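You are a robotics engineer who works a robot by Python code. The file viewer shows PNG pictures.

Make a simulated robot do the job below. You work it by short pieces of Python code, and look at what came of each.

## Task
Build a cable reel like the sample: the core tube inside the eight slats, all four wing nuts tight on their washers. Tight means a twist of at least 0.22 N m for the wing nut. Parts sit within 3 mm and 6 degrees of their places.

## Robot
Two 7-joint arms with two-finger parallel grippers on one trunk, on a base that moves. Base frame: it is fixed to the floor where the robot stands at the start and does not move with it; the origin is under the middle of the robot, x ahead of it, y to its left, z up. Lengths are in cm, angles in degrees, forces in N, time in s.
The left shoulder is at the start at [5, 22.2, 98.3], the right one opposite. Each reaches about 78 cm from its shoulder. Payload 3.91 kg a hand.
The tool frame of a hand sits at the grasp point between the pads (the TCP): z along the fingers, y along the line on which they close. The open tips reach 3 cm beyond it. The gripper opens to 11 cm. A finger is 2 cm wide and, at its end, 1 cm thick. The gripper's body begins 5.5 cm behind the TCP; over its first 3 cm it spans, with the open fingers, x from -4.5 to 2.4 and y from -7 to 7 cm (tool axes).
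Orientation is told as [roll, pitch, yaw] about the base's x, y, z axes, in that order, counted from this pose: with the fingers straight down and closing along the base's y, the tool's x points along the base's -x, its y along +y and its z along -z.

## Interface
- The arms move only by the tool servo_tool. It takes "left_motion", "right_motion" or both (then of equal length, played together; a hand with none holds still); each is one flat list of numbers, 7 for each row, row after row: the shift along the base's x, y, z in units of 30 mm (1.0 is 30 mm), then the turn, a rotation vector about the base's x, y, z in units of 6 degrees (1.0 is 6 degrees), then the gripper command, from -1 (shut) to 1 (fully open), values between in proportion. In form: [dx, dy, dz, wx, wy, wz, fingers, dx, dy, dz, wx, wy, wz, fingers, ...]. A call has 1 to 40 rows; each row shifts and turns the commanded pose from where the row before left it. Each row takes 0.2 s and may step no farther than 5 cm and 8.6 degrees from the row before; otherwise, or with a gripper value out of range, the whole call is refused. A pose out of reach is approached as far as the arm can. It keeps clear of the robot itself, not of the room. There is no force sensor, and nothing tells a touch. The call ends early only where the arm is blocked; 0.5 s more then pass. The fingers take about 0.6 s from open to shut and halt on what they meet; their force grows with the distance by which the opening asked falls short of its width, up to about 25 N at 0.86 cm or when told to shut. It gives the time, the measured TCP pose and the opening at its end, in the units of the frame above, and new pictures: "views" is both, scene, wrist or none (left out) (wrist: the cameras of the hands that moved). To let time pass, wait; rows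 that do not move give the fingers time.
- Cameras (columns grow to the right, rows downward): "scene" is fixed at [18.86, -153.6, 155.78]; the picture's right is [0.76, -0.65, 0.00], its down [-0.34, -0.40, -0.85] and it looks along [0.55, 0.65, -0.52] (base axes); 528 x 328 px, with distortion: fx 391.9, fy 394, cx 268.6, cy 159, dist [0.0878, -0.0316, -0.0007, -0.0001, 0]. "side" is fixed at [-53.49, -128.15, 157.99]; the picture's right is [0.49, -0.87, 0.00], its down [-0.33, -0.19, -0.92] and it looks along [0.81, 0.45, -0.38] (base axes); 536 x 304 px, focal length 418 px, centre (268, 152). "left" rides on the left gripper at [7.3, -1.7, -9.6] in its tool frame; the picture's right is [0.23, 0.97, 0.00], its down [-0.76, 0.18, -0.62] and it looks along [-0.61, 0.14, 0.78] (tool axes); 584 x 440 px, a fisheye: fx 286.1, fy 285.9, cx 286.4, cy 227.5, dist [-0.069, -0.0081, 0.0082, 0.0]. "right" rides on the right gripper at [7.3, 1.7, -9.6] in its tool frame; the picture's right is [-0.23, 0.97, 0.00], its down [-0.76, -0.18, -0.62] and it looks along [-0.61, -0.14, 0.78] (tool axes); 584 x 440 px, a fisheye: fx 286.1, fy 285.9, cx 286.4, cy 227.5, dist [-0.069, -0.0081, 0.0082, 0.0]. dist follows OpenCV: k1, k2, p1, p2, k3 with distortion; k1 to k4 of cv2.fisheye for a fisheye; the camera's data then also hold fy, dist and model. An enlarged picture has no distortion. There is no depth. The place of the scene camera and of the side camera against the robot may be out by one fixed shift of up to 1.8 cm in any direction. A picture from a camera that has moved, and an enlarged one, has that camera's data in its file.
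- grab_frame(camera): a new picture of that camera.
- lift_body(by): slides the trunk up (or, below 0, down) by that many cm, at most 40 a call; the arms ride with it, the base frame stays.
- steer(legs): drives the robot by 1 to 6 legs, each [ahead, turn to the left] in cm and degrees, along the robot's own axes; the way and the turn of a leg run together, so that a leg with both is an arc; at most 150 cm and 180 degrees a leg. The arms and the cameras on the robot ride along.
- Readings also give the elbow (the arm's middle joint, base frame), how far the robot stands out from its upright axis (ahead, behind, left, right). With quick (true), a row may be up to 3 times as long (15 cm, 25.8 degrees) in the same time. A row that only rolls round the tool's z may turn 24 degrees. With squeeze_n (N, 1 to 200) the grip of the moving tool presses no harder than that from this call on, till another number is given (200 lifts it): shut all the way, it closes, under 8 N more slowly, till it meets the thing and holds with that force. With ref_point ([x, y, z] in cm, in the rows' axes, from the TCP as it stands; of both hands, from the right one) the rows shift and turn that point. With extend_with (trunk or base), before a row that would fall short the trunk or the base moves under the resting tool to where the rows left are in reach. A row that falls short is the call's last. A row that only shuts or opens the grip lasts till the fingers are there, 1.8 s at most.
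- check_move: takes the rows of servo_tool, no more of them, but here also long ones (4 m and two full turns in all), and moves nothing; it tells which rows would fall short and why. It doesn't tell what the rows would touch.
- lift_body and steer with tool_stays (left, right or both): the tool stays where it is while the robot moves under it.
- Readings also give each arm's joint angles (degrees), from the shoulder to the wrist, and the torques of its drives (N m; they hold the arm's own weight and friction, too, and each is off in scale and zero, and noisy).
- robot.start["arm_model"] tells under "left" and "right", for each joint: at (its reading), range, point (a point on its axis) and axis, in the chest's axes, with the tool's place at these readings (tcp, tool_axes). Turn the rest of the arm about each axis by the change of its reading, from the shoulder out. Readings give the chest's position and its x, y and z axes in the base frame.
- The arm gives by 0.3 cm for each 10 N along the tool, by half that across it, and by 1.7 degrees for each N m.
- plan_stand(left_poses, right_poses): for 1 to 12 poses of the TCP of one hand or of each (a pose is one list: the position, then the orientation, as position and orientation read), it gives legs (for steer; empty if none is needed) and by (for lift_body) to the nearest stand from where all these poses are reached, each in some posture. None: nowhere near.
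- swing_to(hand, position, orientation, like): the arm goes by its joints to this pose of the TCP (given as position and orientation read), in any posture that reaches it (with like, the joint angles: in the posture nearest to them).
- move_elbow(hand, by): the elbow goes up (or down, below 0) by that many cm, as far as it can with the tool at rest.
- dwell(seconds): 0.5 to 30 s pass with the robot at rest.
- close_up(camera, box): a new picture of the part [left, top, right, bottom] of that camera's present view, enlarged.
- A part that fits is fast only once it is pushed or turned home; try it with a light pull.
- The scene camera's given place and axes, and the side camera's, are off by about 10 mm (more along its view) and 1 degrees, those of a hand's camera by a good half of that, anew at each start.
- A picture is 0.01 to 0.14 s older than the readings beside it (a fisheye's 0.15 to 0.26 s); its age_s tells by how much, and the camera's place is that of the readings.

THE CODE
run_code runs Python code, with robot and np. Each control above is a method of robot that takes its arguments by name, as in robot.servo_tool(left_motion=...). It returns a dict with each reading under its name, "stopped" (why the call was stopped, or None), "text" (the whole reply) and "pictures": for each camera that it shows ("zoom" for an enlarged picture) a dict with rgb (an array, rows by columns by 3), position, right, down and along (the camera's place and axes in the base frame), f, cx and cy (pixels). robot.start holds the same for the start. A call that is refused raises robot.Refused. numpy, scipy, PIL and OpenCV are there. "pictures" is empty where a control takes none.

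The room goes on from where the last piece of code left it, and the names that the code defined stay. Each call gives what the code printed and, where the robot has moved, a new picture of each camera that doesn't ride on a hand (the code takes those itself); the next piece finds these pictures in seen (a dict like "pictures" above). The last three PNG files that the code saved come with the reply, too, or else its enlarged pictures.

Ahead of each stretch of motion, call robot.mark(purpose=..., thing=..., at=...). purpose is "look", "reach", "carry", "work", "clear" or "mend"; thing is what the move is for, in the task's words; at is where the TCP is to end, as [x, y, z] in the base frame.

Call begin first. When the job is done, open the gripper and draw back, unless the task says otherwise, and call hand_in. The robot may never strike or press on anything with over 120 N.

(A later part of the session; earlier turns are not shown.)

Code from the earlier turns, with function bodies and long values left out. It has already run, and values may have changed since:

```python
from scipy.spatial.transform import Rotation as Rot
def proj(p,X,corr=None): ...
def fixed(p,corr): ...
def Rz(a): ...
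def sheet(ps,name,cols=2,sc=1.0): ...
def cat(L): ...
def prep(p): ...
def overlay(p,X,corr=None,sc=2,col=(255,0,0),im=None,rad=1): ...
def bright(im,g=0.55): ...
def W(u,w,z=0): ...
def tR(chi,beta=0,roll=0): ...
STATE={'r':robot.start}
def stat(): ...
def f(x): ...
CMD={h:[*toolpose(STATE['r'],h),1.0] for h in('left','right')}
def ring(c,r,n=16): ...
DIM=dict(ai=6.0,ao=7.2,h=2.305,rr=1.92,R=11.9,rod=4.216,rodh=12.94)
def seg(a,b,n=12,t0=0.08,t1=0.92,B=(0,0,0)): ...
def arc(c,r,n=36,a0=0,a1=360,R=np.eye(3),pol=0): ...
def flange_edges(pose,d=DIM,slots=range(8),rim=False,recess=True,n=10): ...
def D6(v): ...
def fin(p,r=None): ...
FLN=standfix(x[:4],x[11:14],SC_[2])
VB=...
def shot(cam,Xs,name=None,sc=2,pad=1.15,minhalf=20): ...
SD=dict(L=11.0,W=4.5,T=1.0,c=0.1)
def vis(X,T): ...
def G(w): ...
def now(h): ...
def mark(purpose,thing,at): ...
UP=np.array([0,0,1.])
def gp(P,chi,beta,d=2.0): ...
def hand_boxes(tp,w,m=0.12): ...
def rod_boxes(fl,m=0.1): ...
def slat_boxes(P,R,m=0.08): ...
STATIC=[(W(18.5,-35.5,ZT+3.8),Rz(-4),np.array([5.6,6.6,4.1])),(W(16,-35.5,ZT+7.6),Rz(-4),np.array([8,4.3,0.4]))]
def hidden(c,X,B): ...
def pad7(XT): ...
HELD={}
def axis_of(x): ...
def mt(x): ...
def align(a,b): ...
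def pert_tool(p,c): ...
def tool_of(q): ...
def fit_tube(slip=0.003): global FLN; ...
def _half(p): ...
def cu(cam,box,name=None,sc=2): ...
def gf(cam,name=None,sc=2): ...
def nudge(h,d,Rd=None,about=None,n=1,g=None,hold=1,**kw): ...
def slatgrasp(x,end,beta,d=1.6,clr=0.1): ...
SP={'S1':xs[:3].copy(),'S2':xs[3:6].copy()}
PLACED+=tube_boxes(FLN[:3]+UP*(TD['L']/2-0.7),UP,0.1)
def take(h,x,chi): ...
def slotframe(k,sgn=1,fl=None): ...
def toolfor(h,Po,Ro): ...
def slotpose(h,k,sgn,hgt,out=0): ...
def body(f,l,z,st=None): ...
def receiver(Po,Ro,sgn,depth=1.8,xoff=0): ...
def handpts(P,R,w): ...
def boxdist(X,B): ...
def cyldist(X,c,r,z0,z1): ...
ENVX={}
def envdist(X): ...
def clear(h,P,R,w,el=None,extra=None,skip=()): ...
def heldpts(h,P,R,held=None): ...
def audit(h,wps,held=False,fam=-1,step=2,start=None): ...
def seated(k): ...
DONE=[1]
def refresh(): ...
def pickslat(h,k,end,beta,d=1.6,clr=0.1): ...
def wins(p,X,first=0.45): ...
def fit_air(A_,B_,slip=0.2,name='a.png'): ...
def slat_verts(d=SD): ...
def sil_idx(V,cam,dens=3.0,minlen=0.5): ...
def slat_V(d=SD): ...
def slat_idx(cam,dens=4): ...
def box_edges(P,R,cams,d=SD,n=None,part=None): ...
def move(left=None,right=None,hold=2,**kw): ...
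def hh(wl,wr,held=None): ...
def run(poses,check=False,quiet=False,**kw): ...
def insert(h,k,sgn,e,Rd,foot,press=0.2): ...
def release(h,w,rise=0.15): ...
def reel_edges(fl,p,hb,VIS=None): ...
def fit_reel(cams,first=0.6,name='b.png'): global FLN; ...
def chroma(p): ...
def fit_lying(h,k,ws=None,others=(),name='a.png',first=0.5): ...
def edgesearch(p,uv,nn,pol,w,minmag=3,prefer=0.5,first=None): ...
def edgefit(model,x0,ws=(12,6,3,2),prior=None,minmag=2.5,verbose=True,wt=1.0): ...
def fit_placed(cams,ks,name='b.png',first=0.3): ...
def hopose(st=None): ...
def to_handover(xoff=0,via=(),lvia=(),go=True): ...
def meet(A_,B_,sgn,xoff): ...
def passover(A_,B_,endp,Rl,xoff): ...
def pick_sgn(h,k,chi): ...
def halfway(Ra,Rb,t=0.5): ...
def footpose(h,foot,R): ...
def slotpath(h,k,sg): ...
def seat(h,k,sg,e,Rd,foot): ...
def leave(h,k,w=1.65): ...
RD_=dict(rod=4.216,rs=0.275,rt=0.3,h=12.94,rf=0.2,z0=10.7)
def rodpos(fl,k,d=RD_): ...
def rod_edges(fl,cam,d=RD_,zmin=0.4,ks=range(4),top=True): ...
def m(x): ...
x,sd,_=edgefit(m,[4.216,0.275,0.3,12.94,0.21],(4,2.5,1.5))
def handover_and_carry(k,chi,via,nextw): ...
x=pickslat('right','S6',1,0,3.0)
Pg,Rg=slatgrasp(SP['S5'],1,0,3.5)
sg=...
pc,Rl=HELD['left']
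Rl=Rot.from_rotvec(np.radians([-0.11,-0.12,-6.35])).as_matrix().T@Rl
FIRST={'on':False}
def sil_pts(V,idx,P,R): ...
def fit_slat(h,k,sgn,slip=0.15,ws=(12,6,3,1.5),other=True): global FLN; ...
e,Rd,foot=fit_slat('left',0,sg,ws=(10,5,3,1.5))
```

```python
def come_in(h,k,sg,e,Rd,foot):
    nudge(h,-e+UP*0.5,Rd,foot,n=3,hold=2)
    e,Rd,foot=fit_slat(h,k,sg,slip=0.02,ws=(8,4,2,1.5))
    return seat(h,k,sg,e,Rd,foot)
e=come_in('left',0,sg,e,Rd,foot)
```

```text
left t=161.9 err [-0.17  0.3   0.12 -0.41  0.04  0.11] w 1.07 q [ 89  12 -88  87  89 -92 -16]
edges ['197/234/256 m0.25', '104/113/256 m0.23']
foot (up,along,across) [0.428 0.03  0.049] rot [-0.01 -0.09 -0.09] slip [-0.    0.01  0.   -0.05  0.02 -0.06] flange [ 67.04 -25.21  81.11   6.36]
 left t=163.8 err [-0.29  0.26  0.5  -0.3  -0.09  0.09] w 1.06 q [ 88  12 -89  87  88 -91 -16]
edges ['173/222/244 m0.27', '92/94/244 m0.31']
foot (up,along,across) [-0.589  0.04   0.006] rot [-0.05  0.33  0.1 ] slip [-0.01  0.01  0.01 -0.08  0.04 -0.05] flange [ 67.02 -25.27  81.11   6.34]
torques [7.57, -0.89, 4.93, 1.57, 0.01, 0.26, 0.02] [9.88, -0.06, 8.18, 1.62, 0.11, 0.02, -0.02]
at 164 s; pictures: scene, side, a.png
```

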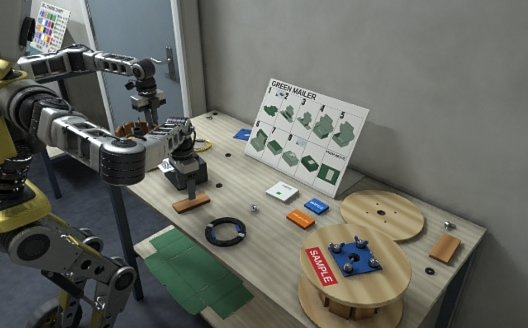

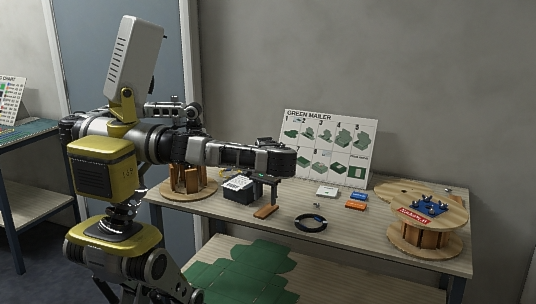

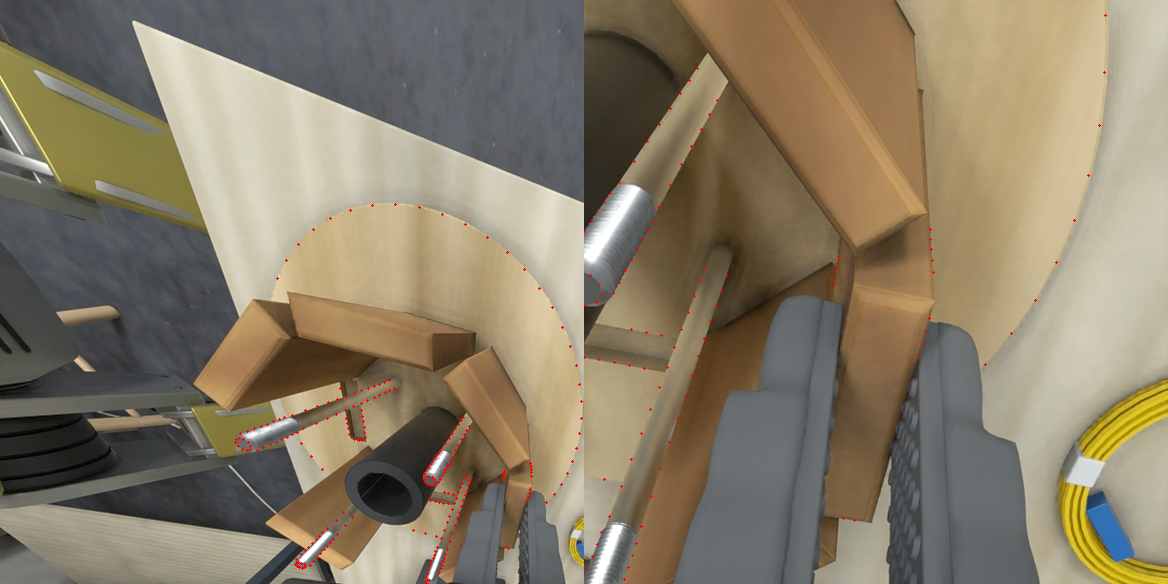

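```python
leave('left',0)
fit_placed(['left'],[0,1,2,3,5,7],first=0.2,name='c.png')
x=fit_lying('right','S5'); mark('reach','slat',slatgrasp(SP['S5'],1,0,3.5)[0]); x=pickslat('right','S5',1,0,3.5)
PRw,RRw=W(18,-50,102),tR(255,25)
sg,e,Rd,foot=handover_and_carry(4,96,[gp(W(14,-49,96),225,15)],lambda RR:[(PRw,RRw,G(6.2))])
```

```text
edges ['250/279/304 m0.21']
slots [0, 1, 2, 3, 5, 7] raised [-0.07 -0.21  0.07  0.02 -0.03  0.15] lean [0.33 0.56 0.27 0.14 0.   0.38] +- [0.08 0.09 0.07 0.06 0.08 0.16] [0.17 0.19 0.11 0.1  0.4  0.37]
edges ['66/74/90 m0.17']
S5 [ 66.322 -62.73  175.518  -0.068] moved [0.05 0.13 0.05]
 right t=167.4 err [ 0.12  0.01  0.07 -0.03 -0.21 -0.07] w 6.2 q [ 60  89 -82 123  77 -71  49]
edges ['66/73/73 m0.22']
S5 [ 66.366 -62.771 175.49    0.126] moved [ 0.04 -0.04 -0.03]
corner height 0.04 y -0.06
 right t=168.4 err [ 0.12  0.03  0.08 -0.02 -0.13 -0.09] w 4.5 q [ 60  89 -82 123  77 -71  49]
right 20/1.0ta 18/4.7 17/6.4 18/6.1 20/8.2 21/8.7 23/8.2 26/8.9 31/10.3 35/9.1 35/9.1
left 28/2.8ro 27/4.5 29/6.6 31/8.2 35/10.0 39/11.8 44/13.7 45/14.7 45/14.7
hand-hand [27.1, 26.0, 24.8, 24.6, 24.7, 22.2, 18.5, 15.1, 10.8, 8.4]
 left t=172.7 err [-0.31  0.34  0.08  0.12 -0.16  0.18] w 3.31 q [ 96  30 -69  99 111 -74  73]
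 right t=172.7 err [ 0.11  0.06 -0.35  0.1  -0.01 -0.23] w 4.52 q [ 76  58 -67 108 121 -66 -45]
edges ['58/58/58 m0.12', '63/63/63 m0.06']
slip [-0.01 -0.   -0.02 -0.2  -0.13  0.44] camB [ 0.05  0.02  0.03  0.02 -0.03 -0.02]
 left t=174.4 err [-0.09 -0.11 -0.15 -0.1   0.09  0.03] w 3.31 q [ 92  24 -74  97 105 -68  74]
edges ['55/58/58 m0.12', '62/62/62 m0.08']
slip [0.   0.   0.01 0.09 0.07 0.01] camB [ 0.03  0.12 -0.11 -0.01 -0.06 -0.11]
end in B [-0.041  0.009  1.196] [[0.006, 1.0, -0.004], [-0.002, -0.004, -1.0], [-1.0, 0.006, 0.002]]
width 1.12
left 47/9.0 47/9.5 45/7.5 41/5.0 33/4.2 28/3.6ro 26/3.8ro 21/3.2sl 24/2.4sl 24/1.1sl 25/0.9sl
right 36/10.0 37/14.2 37/14.2 34/12.7 32/12.9 32/12.9
hand-hand [4.6, 8.1, 16.5, 26.0, 30.3, 30.9, 30.2, 29.5, 28.0, 27.0]
 left t=181.0 err [ 0.08 -0.09  0.18 -0.02  0.24  0.07] w 1.11 q [ 90  14 -85 118  93 -95  13]
 right t=181.0 err [-0.15 -0.02 -0.32  0.12  0.24  0.02] w 6.2 q [ 81  83 -67 104 110 -86 -45]
edges ['253/267/285 m0.22', '153/155/285 m0.20', '53/55/78 m0.09']
foot (up,along,across) [ 2.582 -0.022  1.599] rot [ 0.02 -0.22 -0.29] slip [ 0.02  0.01  0.02 -0.07 -0.3   0.05] flange [ 67.04 -25.33  81.11   6.34]
at 181 s; pictures: scene, side, c.png, b.png, a.png
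```

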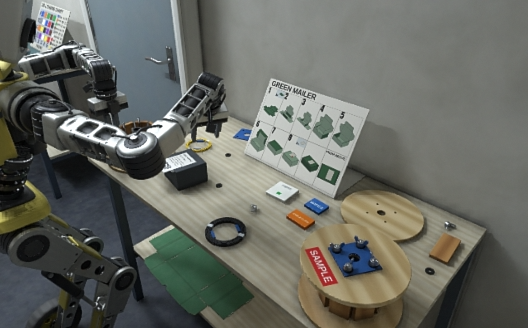

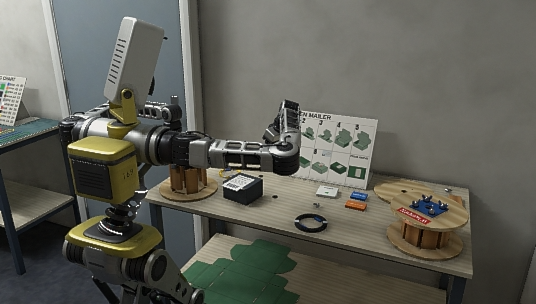

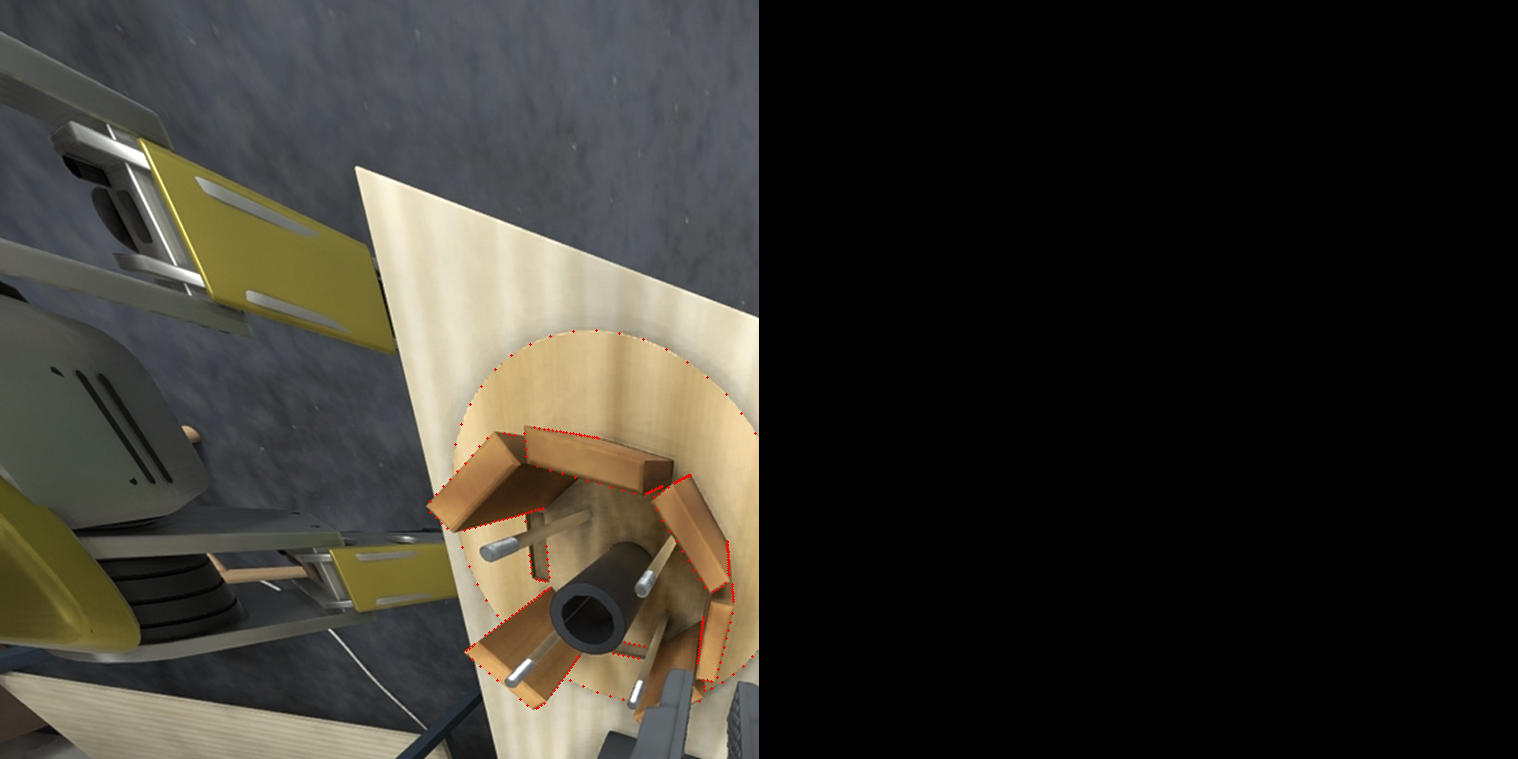

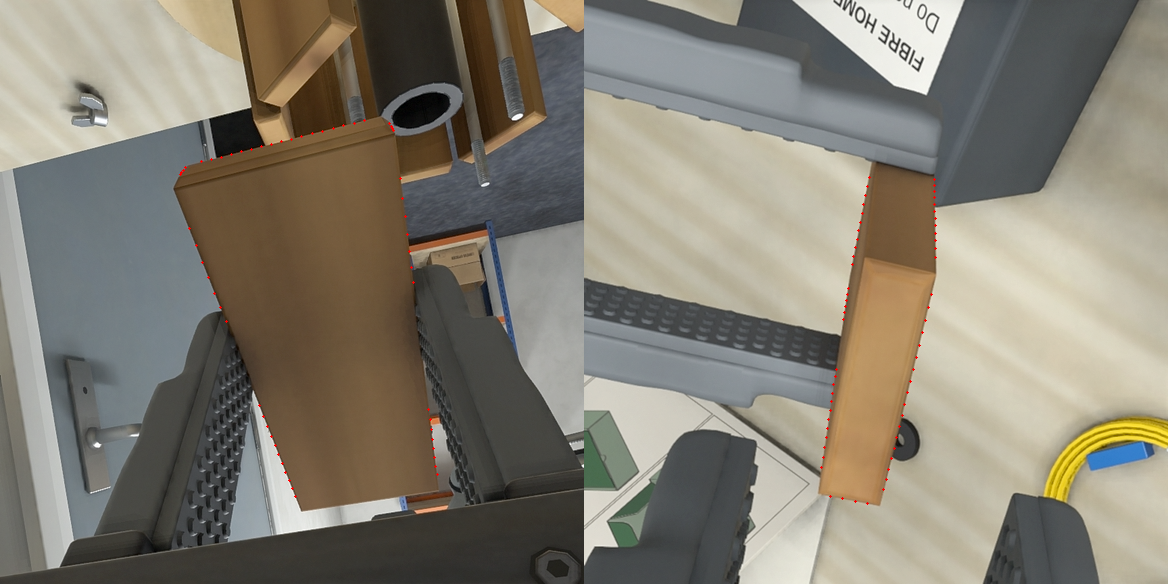

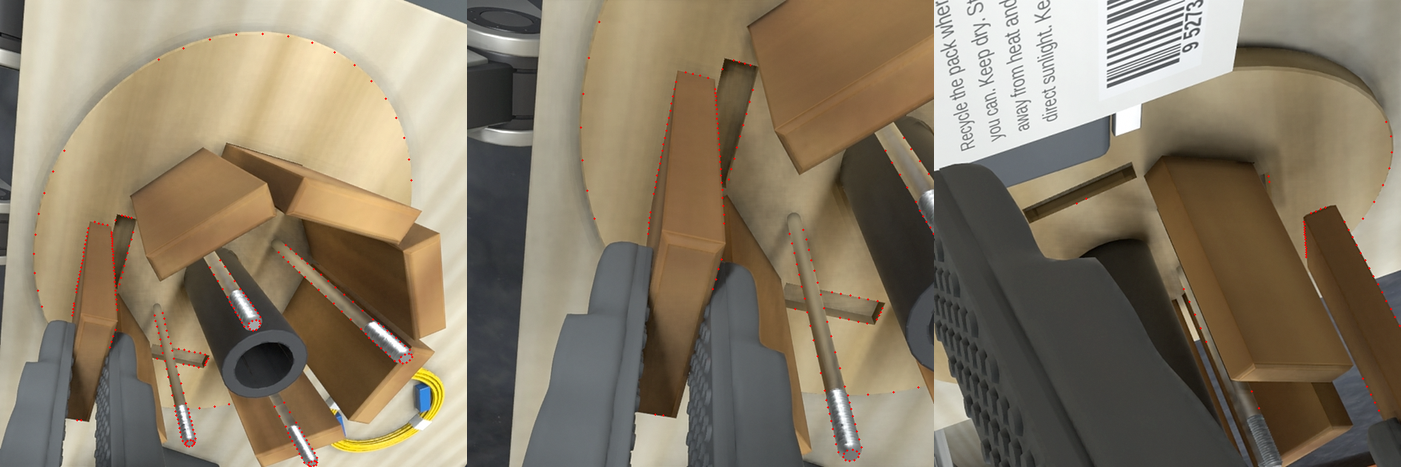

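```python
e=come_in('left',4,sg,e,Rd,foot)
```

```text
left t=182.1 err [ 0.03 -0.19  0.03  0.08  0.1  -0.02] w 1.11 q [ 88  14 -88 116  90 -93  10]
edges ['161/179/209 m0.27', '77/84/209 m0.19', '20/20/54 m0.04']
foot (up,along,across) [ 0.441 -0.16   0.017] rot [0.03 0.11 0.07] slip [-0.    0.01 -0.   -0.12 -0.04  0.09] flange [ 67.   -25.29  81.11   6.19]
 left t=184.0 err [ 0.11 -0.09  0.18 -0.11  0.19 -0.13] w 1.11 q [ 88  15 -90 116  88 -91   9]
edges ['129/148/177 m0.25', '53/55/177 m0.17', '7/7/33 m0.02']
foot (up,along,across) [-0.726 -0.015 -0.037] rot [ 0.09 -0.08 -0.23] slip [-0.01 -0.01 -0.01  0.08  0.02  0.01] flange [ 67.03 -25.25  81.11   6.2 ]
torques [7.75, 0.0, 5.88, 1.06, -0.07, -0.07, 0.02] [8.09, 0.29, 7.68, 1.12, 0.06, 0.04, 0.02]
at 184 s; pictures: scene, side, a.png
```

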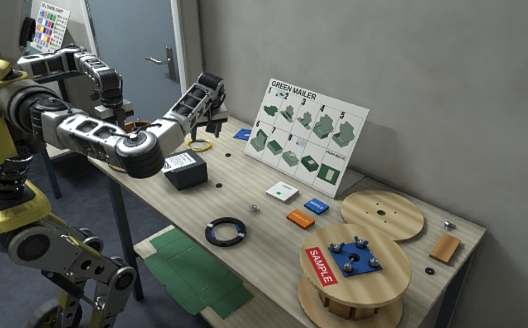

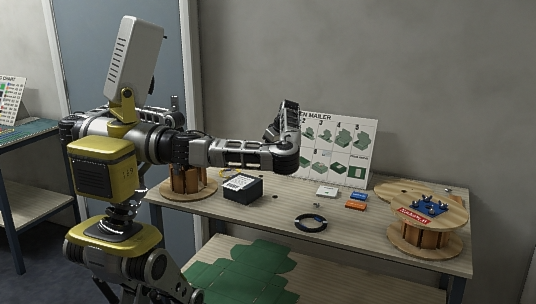

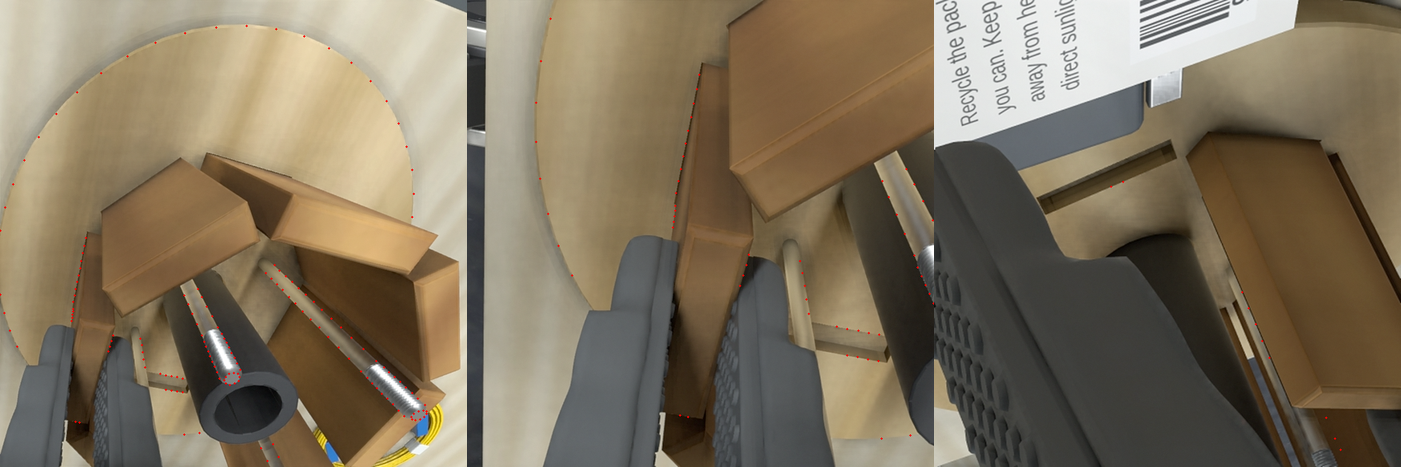

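```python
leave('left',4)
pl=fin(gf('left','a.png',1.7))
fit_placed(['left','right'],[0,1,2,3,4,5,7],first=0.2,name='c.png')
Q8=fin(cu('left',[0,150,230,380],'b.png',1.6)); stat()
```

```text
edges ['250/273/288 m0.29', '45/54/123 m0.10']
slots [0, 1, 2, 3, 4, 5, 7] raised [-0.03  0.03 -0.09 -0.01  0.06  0.12 -0.07] lean [ 0.06  0.43  0.53  0.57  0.52  0.58 -0.27] +- [0.03 0.04 0.04 0.03 0.04 0.04 0.05] [0.1  0.08 0.08 0.12 0.09 0.1  0.28]
left [60.69, -25.71, 99.31] [-0.1, 0.5, -83.7] w 1.68 q [ 94  15 -82 115  98 -97   9] el [ 10.  14. 115.]
right [75.09, -59.93, 101.61] [0.3, -25.1, 74.8] w 6.2 q [ 81  83 -68 104 110 -85 -45] el [-12. -66. 112.]
t 186.3 base [30.13, -29.5, 8.1] chest [30.12, -29.65, 112.52] out [45.5, 29.3, 33.6, 57.4]
at 186 s; pictures: scene, side, a.png, c.png, b.png
```

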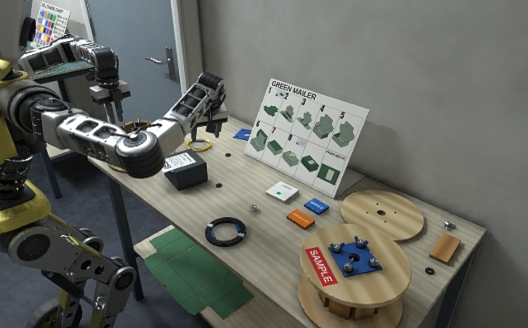

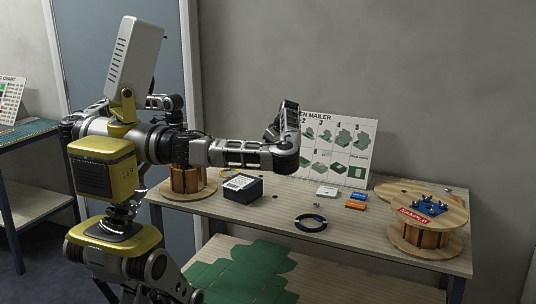

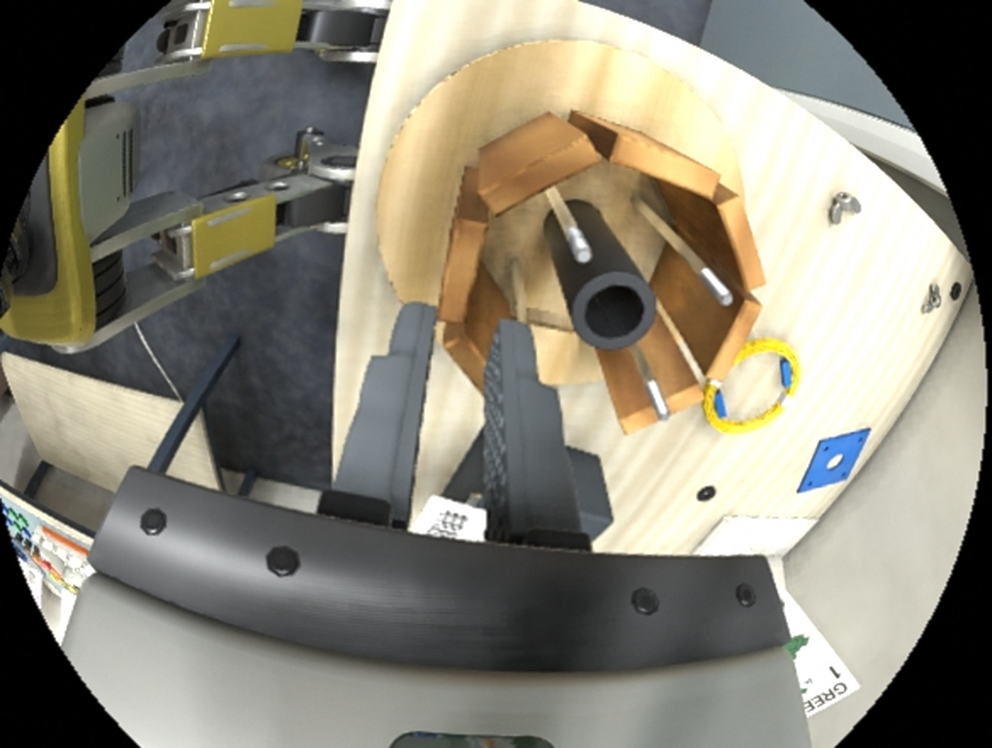

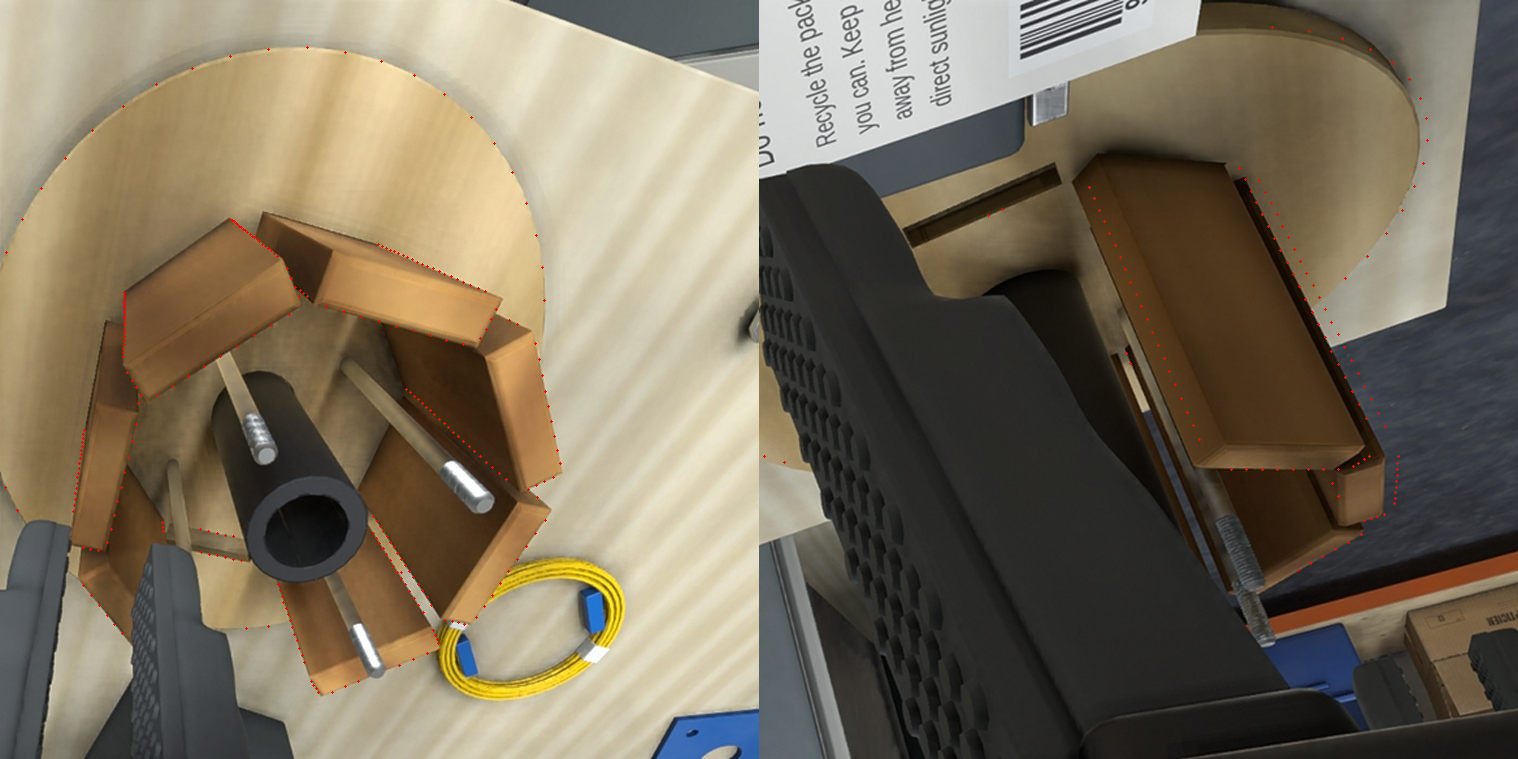

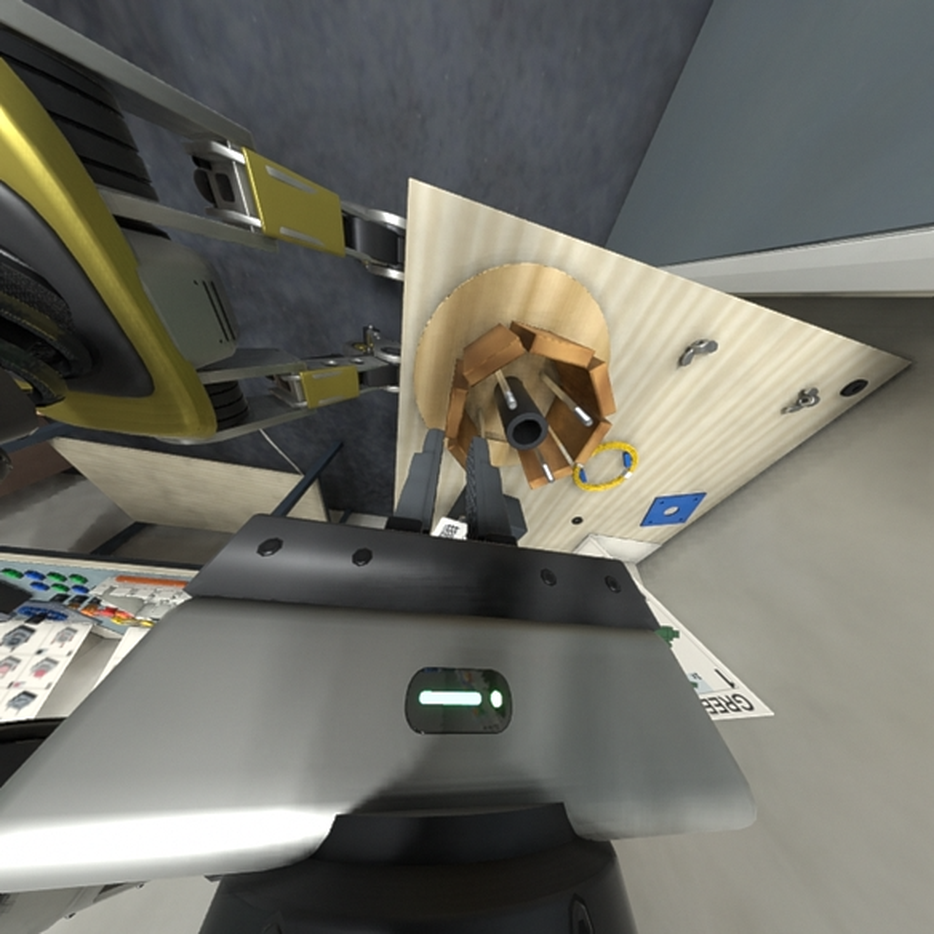

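```python
import inspect
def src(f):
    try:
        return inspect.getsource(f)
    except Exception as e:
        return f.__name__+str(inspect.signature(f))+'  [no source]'
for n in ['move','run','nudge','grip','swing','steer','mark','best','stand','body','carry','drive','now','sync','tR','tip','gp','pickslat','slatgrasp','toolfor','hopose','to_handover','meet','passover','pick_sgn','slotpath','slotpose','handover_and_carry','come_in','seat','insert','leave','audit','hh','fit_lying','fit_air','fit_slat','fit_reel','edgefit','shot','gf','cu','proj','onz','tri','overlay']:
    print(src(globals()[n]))
stat()
```

```text
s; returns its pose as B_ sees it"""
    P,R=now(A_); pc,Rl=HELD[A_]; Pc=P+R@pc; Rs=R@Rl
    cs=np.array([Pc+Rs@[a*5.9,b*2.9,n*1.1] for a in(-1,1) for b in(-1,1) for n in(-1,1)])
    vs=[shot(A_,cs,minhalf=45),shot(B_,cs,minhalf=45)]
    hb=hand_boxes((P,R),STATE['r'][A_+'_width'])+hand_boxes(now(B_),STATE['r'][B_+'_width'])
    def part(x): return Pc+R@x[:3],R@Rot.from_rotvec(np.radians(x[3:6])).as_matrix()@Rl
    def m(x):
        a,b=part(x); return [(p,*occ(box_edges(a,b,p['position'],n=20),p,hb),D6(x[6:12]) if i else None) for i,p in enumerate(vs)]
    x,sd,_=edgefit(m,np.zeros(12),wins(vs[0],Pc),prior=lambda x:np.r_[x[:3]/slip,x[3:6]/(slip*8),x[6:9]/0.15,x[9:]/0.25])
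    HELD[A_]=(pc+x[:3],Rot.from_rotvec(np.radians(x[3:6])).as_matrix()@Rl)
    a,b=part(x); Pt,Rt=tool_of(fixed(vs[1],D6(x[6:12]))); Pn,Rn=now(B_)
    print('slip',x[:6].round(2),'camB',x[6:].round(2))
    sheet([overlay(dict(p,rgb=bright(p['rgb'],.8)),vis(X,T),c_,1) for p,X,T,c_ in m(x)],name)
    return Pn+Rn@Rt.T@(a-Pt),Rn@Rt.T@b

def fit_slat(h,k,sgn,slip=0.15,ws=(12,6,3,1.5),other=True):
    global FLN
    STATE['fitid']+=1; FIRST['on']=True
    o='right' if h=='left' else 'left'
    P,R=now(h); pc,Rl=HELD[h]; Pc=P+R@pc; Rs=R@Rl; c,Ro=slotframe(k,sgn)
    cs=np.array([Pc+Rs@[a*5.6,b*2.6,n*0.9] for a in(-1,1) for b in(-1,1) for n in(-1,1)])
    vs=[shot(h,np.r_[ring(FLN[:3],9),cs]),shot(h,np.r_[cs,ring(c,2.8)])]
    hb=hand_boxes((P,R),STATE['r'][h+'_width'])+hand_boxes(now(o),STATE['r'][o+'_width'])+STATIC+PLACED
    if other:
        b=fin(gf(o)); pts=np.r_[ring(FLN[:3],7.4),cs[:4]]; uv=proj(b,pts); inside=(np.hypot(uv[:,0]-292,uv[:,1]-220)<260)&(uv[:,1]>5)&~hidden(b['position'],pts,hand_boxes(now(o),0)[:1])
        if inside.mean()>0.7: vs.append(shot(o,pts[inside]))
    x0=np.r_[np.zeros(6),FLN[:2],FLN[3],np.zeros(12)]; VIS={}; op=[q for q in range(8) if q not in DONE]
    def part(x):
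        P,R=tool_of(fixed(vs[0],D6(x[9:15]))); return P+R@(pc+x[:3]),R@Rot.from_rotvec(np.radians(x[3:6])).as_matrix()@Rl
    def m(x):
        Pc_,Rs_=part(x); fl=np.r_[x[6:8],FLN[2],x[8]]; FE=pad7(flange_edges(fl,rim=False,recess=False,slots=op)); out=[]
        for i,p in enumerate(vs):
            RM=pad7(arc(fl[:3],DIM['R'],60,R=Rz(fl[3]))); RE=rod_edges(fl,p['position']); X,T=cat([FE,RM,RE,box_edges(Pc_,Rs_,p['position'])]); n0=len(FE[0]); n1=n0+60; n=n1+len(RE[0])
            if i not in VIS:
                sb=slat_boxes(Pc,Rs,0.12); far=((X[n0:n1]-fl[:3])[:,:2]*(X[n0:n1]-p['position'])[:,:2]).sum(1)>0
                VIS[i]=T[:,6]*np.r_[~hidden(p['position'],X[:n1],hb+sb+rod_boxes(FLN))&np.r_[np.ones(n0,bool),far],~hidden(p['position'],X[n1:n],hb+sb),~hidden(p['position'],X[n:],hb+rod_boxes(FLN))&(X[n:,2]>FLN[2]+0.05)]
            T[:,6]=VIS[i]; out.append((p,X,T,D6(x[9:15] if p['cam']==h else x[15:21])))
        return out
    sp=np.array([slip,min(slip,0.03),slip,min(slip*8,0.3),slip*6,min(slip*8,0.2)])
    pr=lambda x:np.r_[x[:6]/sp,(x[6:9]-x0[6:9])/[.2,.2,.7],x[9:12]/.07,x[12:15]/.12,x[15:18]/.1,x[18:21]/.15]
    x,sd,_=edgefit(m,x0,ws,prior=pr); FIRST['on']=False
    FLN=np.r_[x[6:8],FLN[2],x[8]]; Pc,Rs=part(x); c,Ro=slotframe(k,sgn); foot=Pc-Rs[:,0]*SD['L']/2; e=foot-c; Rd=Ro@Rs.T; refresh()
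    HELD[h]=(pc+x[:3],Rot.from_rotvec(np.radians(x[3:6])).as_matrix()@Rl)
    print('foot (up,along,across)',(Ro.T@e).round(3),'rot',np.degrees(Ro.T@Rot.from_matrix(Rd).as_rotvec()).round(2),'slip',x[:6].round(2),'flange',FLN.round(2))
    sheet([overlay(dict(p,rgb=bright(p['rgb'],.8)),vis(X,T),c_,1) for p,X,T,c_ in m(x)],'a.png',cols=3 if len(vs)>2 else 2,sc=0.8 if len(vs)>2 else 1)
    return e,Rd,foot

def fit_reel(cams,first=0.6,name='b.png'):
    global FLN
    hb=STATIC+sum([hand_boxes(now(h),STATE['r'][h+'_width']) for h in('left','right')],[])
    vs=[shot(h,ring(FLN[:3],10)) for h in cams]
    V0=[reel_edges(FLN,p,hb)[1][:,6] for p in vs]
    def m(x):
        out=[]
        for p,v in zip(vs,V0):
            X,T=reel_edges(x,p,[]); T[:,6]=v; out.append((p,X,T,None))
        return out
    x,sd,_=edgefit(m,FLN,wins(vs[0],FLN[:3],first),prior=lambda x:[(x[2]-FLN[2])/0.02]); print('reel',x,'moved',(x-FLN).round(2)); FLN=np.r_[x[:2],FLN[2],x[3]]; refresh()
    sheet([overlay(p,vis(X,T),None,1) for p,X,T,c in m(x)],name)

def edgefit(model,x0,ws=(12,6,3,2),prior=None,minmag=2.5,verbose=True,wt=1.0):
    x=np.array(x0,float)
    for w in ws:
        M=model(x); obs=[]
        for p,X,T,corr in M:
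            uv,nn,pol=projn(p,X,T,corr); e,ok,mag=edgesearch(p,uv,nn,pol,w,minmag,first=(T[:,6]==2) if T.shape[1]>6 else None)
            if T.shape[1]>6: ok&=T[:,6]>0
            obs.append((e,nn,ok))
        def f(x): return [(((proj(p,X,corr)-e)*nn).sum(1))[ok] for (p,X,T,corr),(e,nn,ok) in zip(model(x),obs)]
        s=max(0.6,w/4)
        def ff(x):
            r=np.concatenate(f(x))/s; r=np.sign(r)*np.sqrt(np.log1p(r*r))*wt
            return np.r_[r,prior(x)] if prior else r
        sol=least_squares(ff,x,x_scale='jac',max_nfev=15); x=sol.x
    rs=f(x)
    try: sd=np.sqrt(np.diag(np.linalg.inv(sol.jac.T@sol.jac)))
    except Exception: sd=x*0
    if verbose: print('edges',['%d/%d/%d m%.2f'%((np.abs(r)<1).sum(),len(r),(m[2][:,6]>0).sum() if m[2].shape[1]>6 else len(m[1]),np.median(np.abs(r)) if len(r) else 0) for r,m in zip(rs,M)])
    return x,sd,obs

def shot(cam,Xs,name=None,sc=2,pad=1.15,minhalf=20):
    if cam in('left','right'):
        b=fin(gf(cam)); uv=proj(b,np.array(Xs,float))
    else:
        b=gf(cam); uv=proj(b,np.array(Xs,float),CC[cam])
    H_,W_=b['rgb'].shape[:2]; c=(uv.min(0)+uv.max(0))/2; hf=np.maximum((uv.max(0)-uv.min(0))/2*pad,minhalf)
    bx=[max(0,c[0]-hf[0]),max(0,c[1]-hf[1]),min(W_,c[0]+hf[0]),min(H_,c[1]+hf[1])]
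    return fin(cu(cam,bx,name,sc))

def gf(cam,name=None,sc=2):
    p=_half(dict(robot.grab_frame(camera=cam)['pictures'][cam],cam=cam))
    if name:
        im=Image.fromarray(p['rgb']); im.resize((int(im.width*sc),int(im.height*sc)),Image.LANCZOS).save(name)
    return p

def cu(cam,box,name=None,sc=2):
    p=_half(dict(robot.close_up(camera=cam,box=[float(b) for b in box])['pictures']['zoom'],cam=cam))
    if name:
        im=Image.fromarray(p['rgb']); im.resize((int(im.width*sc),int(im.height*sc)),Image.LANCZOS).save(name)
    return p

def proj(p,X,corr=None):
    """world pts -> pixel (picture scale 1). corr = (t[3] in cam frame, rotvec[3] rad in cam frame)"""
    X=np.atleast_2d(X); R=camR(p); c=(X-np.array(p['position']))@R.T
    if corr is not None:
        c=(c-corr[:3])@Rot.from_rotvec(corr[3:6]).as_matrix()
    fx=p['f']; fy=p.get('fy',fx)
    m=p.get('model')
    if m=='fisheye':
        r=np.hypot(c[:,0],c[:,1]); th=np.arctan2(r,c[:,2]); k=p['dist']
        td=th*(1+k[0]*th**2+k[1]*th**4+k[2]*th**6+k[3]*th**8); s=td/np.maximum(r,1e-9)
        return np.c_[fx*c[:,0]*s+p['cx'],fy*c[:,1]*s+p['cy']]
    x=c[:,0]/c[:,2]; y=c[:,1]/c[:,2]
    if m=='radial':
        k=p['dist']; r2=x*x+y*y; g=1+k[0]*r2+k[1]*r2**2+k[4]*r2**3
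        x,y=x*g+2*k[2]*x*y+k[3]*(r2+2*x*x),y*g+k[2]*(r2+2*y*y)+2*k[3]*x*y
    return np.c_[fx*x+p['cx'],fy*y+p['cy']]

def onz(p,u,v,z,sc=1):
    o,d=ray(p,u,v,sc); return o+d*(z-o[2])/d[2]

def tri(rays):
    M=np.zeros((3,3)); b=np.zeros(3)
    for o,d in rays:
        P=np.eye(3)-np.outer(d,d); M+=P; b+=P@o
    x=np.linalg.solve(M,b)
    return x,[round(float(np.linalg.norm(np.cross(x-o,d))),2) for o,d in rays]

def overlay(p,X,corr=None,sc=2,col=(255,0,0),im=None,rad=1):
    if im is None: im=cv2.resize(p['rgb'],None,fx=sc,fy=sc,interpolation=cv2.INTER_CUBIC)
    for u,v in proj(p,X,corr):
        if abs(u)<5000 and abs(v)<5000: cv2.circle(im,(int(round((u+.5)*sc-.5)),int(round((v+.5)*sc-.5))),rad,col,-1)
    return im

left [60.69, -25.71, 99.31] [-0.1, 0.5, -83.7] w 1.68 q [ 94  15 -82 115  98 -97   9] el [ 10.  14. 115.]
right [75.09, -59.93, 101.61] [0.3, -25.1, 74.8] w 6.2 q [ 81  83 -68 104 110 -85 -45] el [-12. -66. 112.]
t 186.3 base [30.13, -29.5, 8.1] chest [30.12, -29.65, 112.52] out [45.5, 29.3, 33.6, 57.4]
at 186 s; pictures: none, as the robot has not moved
```

```python
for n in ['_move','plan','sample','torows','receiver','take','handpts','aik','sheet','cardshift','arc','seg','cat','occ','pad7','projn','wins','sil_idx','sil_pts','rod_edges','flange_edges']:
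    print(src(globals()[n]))
print(ENVX.keys())
a=gf('scene','s1.png',2.4); b=gf('side','s2.png',2.4)
```

```text
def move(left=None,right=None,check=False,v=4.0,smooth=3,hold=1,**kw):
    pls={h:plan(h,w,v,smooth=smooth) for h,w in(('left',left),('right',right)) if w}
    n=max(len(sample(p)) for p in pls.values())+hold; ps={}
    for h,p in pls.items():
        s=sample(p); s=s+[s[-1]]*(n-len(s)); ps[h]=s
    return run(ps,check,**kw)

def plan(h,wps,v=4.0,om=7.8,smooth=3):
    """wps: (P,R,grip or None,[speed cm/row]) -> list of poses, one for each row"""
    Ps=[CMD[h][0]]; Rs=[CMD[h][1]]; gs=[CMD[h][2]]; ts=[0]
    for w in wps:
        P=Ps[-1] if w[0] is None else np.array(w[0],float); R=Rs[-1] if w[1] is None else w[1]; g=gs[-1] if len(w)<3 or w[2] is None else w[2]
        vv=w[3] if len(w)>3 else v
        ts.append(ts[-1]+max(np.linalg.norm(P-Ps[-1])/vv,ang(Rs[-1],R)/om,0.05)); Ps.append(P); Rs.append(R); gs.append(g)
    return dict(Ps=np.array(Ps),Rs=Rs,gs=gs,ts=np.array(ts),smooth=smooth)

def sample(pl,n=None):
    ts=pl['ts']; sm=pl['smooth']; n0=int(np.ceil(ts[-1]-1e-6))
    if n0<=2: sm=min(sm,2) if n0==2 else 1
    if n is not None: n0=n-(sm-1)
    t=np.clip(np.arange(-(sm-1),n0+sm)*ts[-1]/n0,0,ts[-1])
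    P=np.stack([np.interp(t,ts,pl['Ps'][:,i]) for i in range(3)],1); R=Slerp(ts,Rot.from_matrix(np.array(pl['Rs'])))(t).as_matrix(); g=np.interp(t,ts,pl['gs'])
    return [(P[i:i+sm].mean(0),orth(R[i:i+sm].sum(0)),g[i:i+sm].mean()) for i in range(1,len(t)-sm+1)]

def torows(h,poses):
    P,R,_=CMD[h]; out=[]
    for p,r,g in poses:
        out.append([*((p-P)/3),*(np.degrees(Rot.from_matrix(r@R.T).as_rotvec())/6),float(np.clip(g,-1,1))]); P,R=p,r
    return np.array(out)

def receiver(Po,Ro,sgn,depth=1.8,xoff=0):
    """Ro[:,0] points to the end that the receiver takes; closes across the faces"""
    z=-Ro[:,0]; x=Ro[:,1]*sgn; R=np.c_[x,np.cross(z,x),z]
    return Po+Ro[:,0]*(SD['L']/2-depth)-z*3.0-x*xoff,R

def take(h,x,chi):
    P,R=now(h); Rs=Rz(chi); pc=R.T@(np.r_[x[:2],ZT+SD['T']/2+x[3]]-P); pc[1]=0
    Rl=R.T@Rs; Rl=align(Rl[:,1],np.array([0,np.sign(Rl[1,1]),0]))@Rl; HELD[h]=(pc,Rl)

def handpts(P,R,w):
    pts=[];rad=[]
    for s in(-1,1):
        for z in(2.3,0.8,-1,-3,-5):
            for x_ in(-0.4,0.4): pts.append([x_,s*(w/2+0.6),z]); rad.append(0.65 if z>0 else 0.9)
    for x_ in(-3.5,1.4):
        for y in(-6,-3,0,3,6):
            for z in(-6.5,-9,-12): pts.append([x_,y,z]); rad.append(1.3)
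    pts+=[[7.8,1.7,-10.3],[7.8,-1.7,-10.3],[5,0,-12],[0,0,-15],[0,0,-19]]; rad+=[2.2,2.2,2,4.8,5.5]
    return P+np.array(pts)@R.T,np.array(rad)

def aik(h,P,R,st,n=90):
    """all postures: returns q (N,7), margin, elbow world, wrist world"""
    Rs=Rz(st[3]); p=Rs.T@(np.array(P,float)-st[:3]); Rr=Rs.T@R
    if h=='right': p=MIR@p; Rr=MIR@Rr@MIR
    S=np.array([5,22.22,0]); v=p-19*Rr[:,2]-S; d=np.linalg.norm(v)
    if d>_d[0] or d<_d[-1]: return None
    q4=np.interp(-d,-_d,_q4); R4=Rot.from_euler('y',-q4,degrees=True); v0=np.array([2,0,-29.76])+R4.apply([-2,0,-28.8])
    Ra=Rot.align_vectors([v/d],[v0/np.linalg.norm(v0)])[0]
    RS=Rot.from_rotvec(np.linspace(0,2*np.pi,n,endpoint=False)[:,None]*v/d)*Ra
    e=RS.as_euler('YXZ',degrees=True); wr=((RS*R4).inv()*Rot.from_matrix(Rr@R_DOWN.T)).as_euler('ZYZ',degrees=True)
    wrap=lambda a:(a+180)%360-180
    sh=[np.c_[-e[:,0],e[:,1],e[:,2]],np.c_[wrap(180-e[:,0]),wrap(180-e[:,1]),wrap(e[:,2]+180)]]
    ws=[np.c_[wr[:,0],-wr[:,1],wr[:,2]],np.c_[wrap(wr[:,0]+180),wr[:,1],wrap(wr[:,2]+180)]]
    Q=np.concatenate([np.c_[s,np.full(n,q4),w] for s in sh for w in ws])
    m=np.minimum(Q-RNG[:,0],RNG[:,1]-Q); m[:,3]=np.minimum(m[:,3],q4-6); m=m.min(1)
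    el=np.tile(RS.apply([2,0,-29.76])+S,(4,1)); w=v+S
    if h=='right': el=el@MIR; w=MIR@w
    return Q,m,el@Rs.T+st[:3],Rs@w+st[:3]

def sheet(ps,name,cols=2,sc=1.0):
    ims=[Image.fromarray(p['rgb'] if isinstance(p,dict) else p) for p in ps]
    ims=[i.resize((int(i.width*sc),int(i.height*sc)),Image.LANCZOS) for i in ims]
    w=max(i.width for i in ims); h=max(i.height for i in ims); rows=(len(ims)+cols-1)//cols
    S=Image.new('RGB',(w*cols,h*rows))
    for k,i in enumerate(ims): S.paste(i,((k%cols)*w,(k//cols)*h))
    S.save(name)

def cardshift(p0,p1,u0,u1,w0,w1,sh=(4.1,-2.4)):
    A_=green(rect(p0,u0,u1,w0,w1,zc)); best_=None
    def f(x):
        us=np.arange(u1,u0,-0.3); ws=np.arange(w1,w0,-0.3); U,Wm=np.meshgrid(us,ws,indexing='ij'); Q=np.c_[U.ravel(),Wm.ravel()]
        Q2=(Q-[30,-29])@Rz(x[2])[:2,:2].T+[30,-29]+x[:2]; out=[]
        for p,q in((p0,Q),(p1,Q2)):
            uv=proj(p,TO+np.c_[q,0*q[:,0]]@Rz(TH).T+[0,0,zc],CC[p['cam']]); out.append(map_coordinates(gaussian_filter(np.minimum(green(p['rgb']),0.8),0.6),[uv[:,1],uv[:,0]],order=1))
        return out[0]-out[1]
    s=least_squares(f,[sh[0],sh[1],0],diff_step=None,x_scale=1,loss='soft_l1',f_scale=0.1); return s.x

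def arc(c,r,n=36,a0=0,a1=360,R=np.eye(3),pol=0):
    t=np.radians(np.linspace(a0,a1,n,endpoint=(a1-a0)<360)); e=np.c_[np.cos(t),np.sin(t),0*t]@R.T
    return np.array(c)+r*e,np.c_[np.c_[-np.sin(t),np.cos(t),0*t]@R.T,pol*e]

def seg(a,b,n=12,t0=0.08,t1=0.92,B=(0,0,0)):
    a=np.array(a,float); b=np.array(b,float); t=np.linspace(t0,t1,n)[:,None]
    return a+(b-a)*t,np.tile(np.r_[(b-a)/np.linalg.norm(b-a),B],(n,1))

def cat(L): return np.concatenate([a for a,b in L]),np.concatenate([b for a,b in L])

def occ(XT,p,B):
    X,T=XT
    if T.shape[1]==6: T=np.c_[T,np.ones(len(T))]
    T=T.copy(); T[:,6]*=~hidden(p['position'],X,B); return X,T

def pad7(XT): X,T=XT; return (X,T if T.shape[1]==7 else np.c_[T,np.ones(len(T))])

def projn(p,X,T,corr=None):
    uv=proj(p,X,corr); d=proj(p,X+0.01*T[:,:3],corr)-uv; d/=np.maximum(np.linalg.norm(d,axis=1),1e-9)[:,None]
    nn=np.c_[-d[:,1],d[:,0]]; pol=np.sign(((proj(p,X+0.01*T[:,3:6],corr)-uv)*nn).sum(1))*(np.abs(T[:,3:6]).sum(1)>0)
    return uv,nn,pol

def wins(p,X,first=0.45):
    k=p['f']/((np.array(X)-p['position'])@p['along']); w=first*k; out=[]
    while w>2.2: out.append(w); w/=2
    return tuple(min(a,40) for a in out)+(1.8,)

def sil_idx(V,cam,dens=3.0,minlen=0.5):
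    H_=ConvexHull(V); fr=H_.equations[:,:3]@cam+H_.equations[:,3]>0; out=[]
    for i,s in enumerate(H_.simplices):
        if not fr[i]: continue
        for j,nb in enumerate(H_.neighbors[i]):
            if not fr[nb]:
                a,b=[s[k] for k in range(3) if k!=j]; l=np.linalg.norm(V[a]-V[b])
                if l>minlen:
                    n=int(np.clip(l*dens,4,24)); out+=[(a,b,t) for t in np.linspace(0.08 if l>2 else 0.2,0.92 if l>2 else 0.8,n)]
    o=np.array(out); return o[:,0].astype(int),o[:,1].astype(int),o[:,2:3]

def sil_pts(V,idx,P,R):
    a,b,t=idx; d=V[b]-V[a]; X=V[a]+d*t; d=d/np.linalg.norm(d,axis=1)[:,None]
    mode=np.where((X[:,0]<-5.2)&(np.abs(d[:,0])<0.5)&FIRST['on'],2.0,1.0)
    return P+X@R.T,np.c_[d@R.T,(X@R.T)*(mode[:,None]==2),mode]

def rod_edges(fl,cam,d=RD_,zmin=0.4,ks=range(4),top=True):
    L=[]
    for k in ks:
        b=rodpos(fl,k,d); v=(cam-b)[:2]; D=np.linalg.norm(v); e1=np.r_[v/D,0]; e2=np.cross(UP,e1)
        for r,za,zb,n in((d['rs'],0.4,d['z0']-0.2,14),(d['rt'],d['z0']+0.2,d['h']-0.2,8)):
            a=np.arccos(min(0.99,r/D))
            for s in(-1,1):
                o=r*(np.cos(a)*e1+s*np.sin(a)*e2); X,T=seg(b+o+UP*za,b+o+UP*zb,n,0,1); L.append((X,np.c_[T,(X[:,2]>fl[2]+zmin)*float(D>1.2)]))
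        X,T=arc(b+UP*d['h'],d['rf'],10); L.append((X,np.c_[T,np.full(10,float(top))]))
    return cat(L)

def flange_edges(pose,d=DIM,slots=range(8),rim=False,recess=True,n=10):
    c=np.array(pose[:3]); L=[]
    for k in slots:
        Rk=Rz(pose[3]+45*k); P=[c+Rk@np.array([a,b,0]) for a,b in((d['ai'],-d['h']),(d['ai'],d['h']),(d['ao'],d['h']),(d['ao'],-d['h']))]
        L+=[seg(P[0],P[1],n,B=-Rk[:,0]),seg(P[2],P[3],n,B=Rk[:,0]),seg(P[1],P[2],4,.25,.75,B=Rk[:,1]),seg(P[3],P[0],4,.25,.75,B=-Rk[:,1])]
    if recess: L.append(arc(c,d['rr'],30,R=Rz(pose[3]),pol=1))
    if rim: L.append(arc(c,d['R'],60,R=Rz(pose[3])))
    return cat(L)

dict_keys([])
at 186 s; pictures: s1.png, s2.png
```

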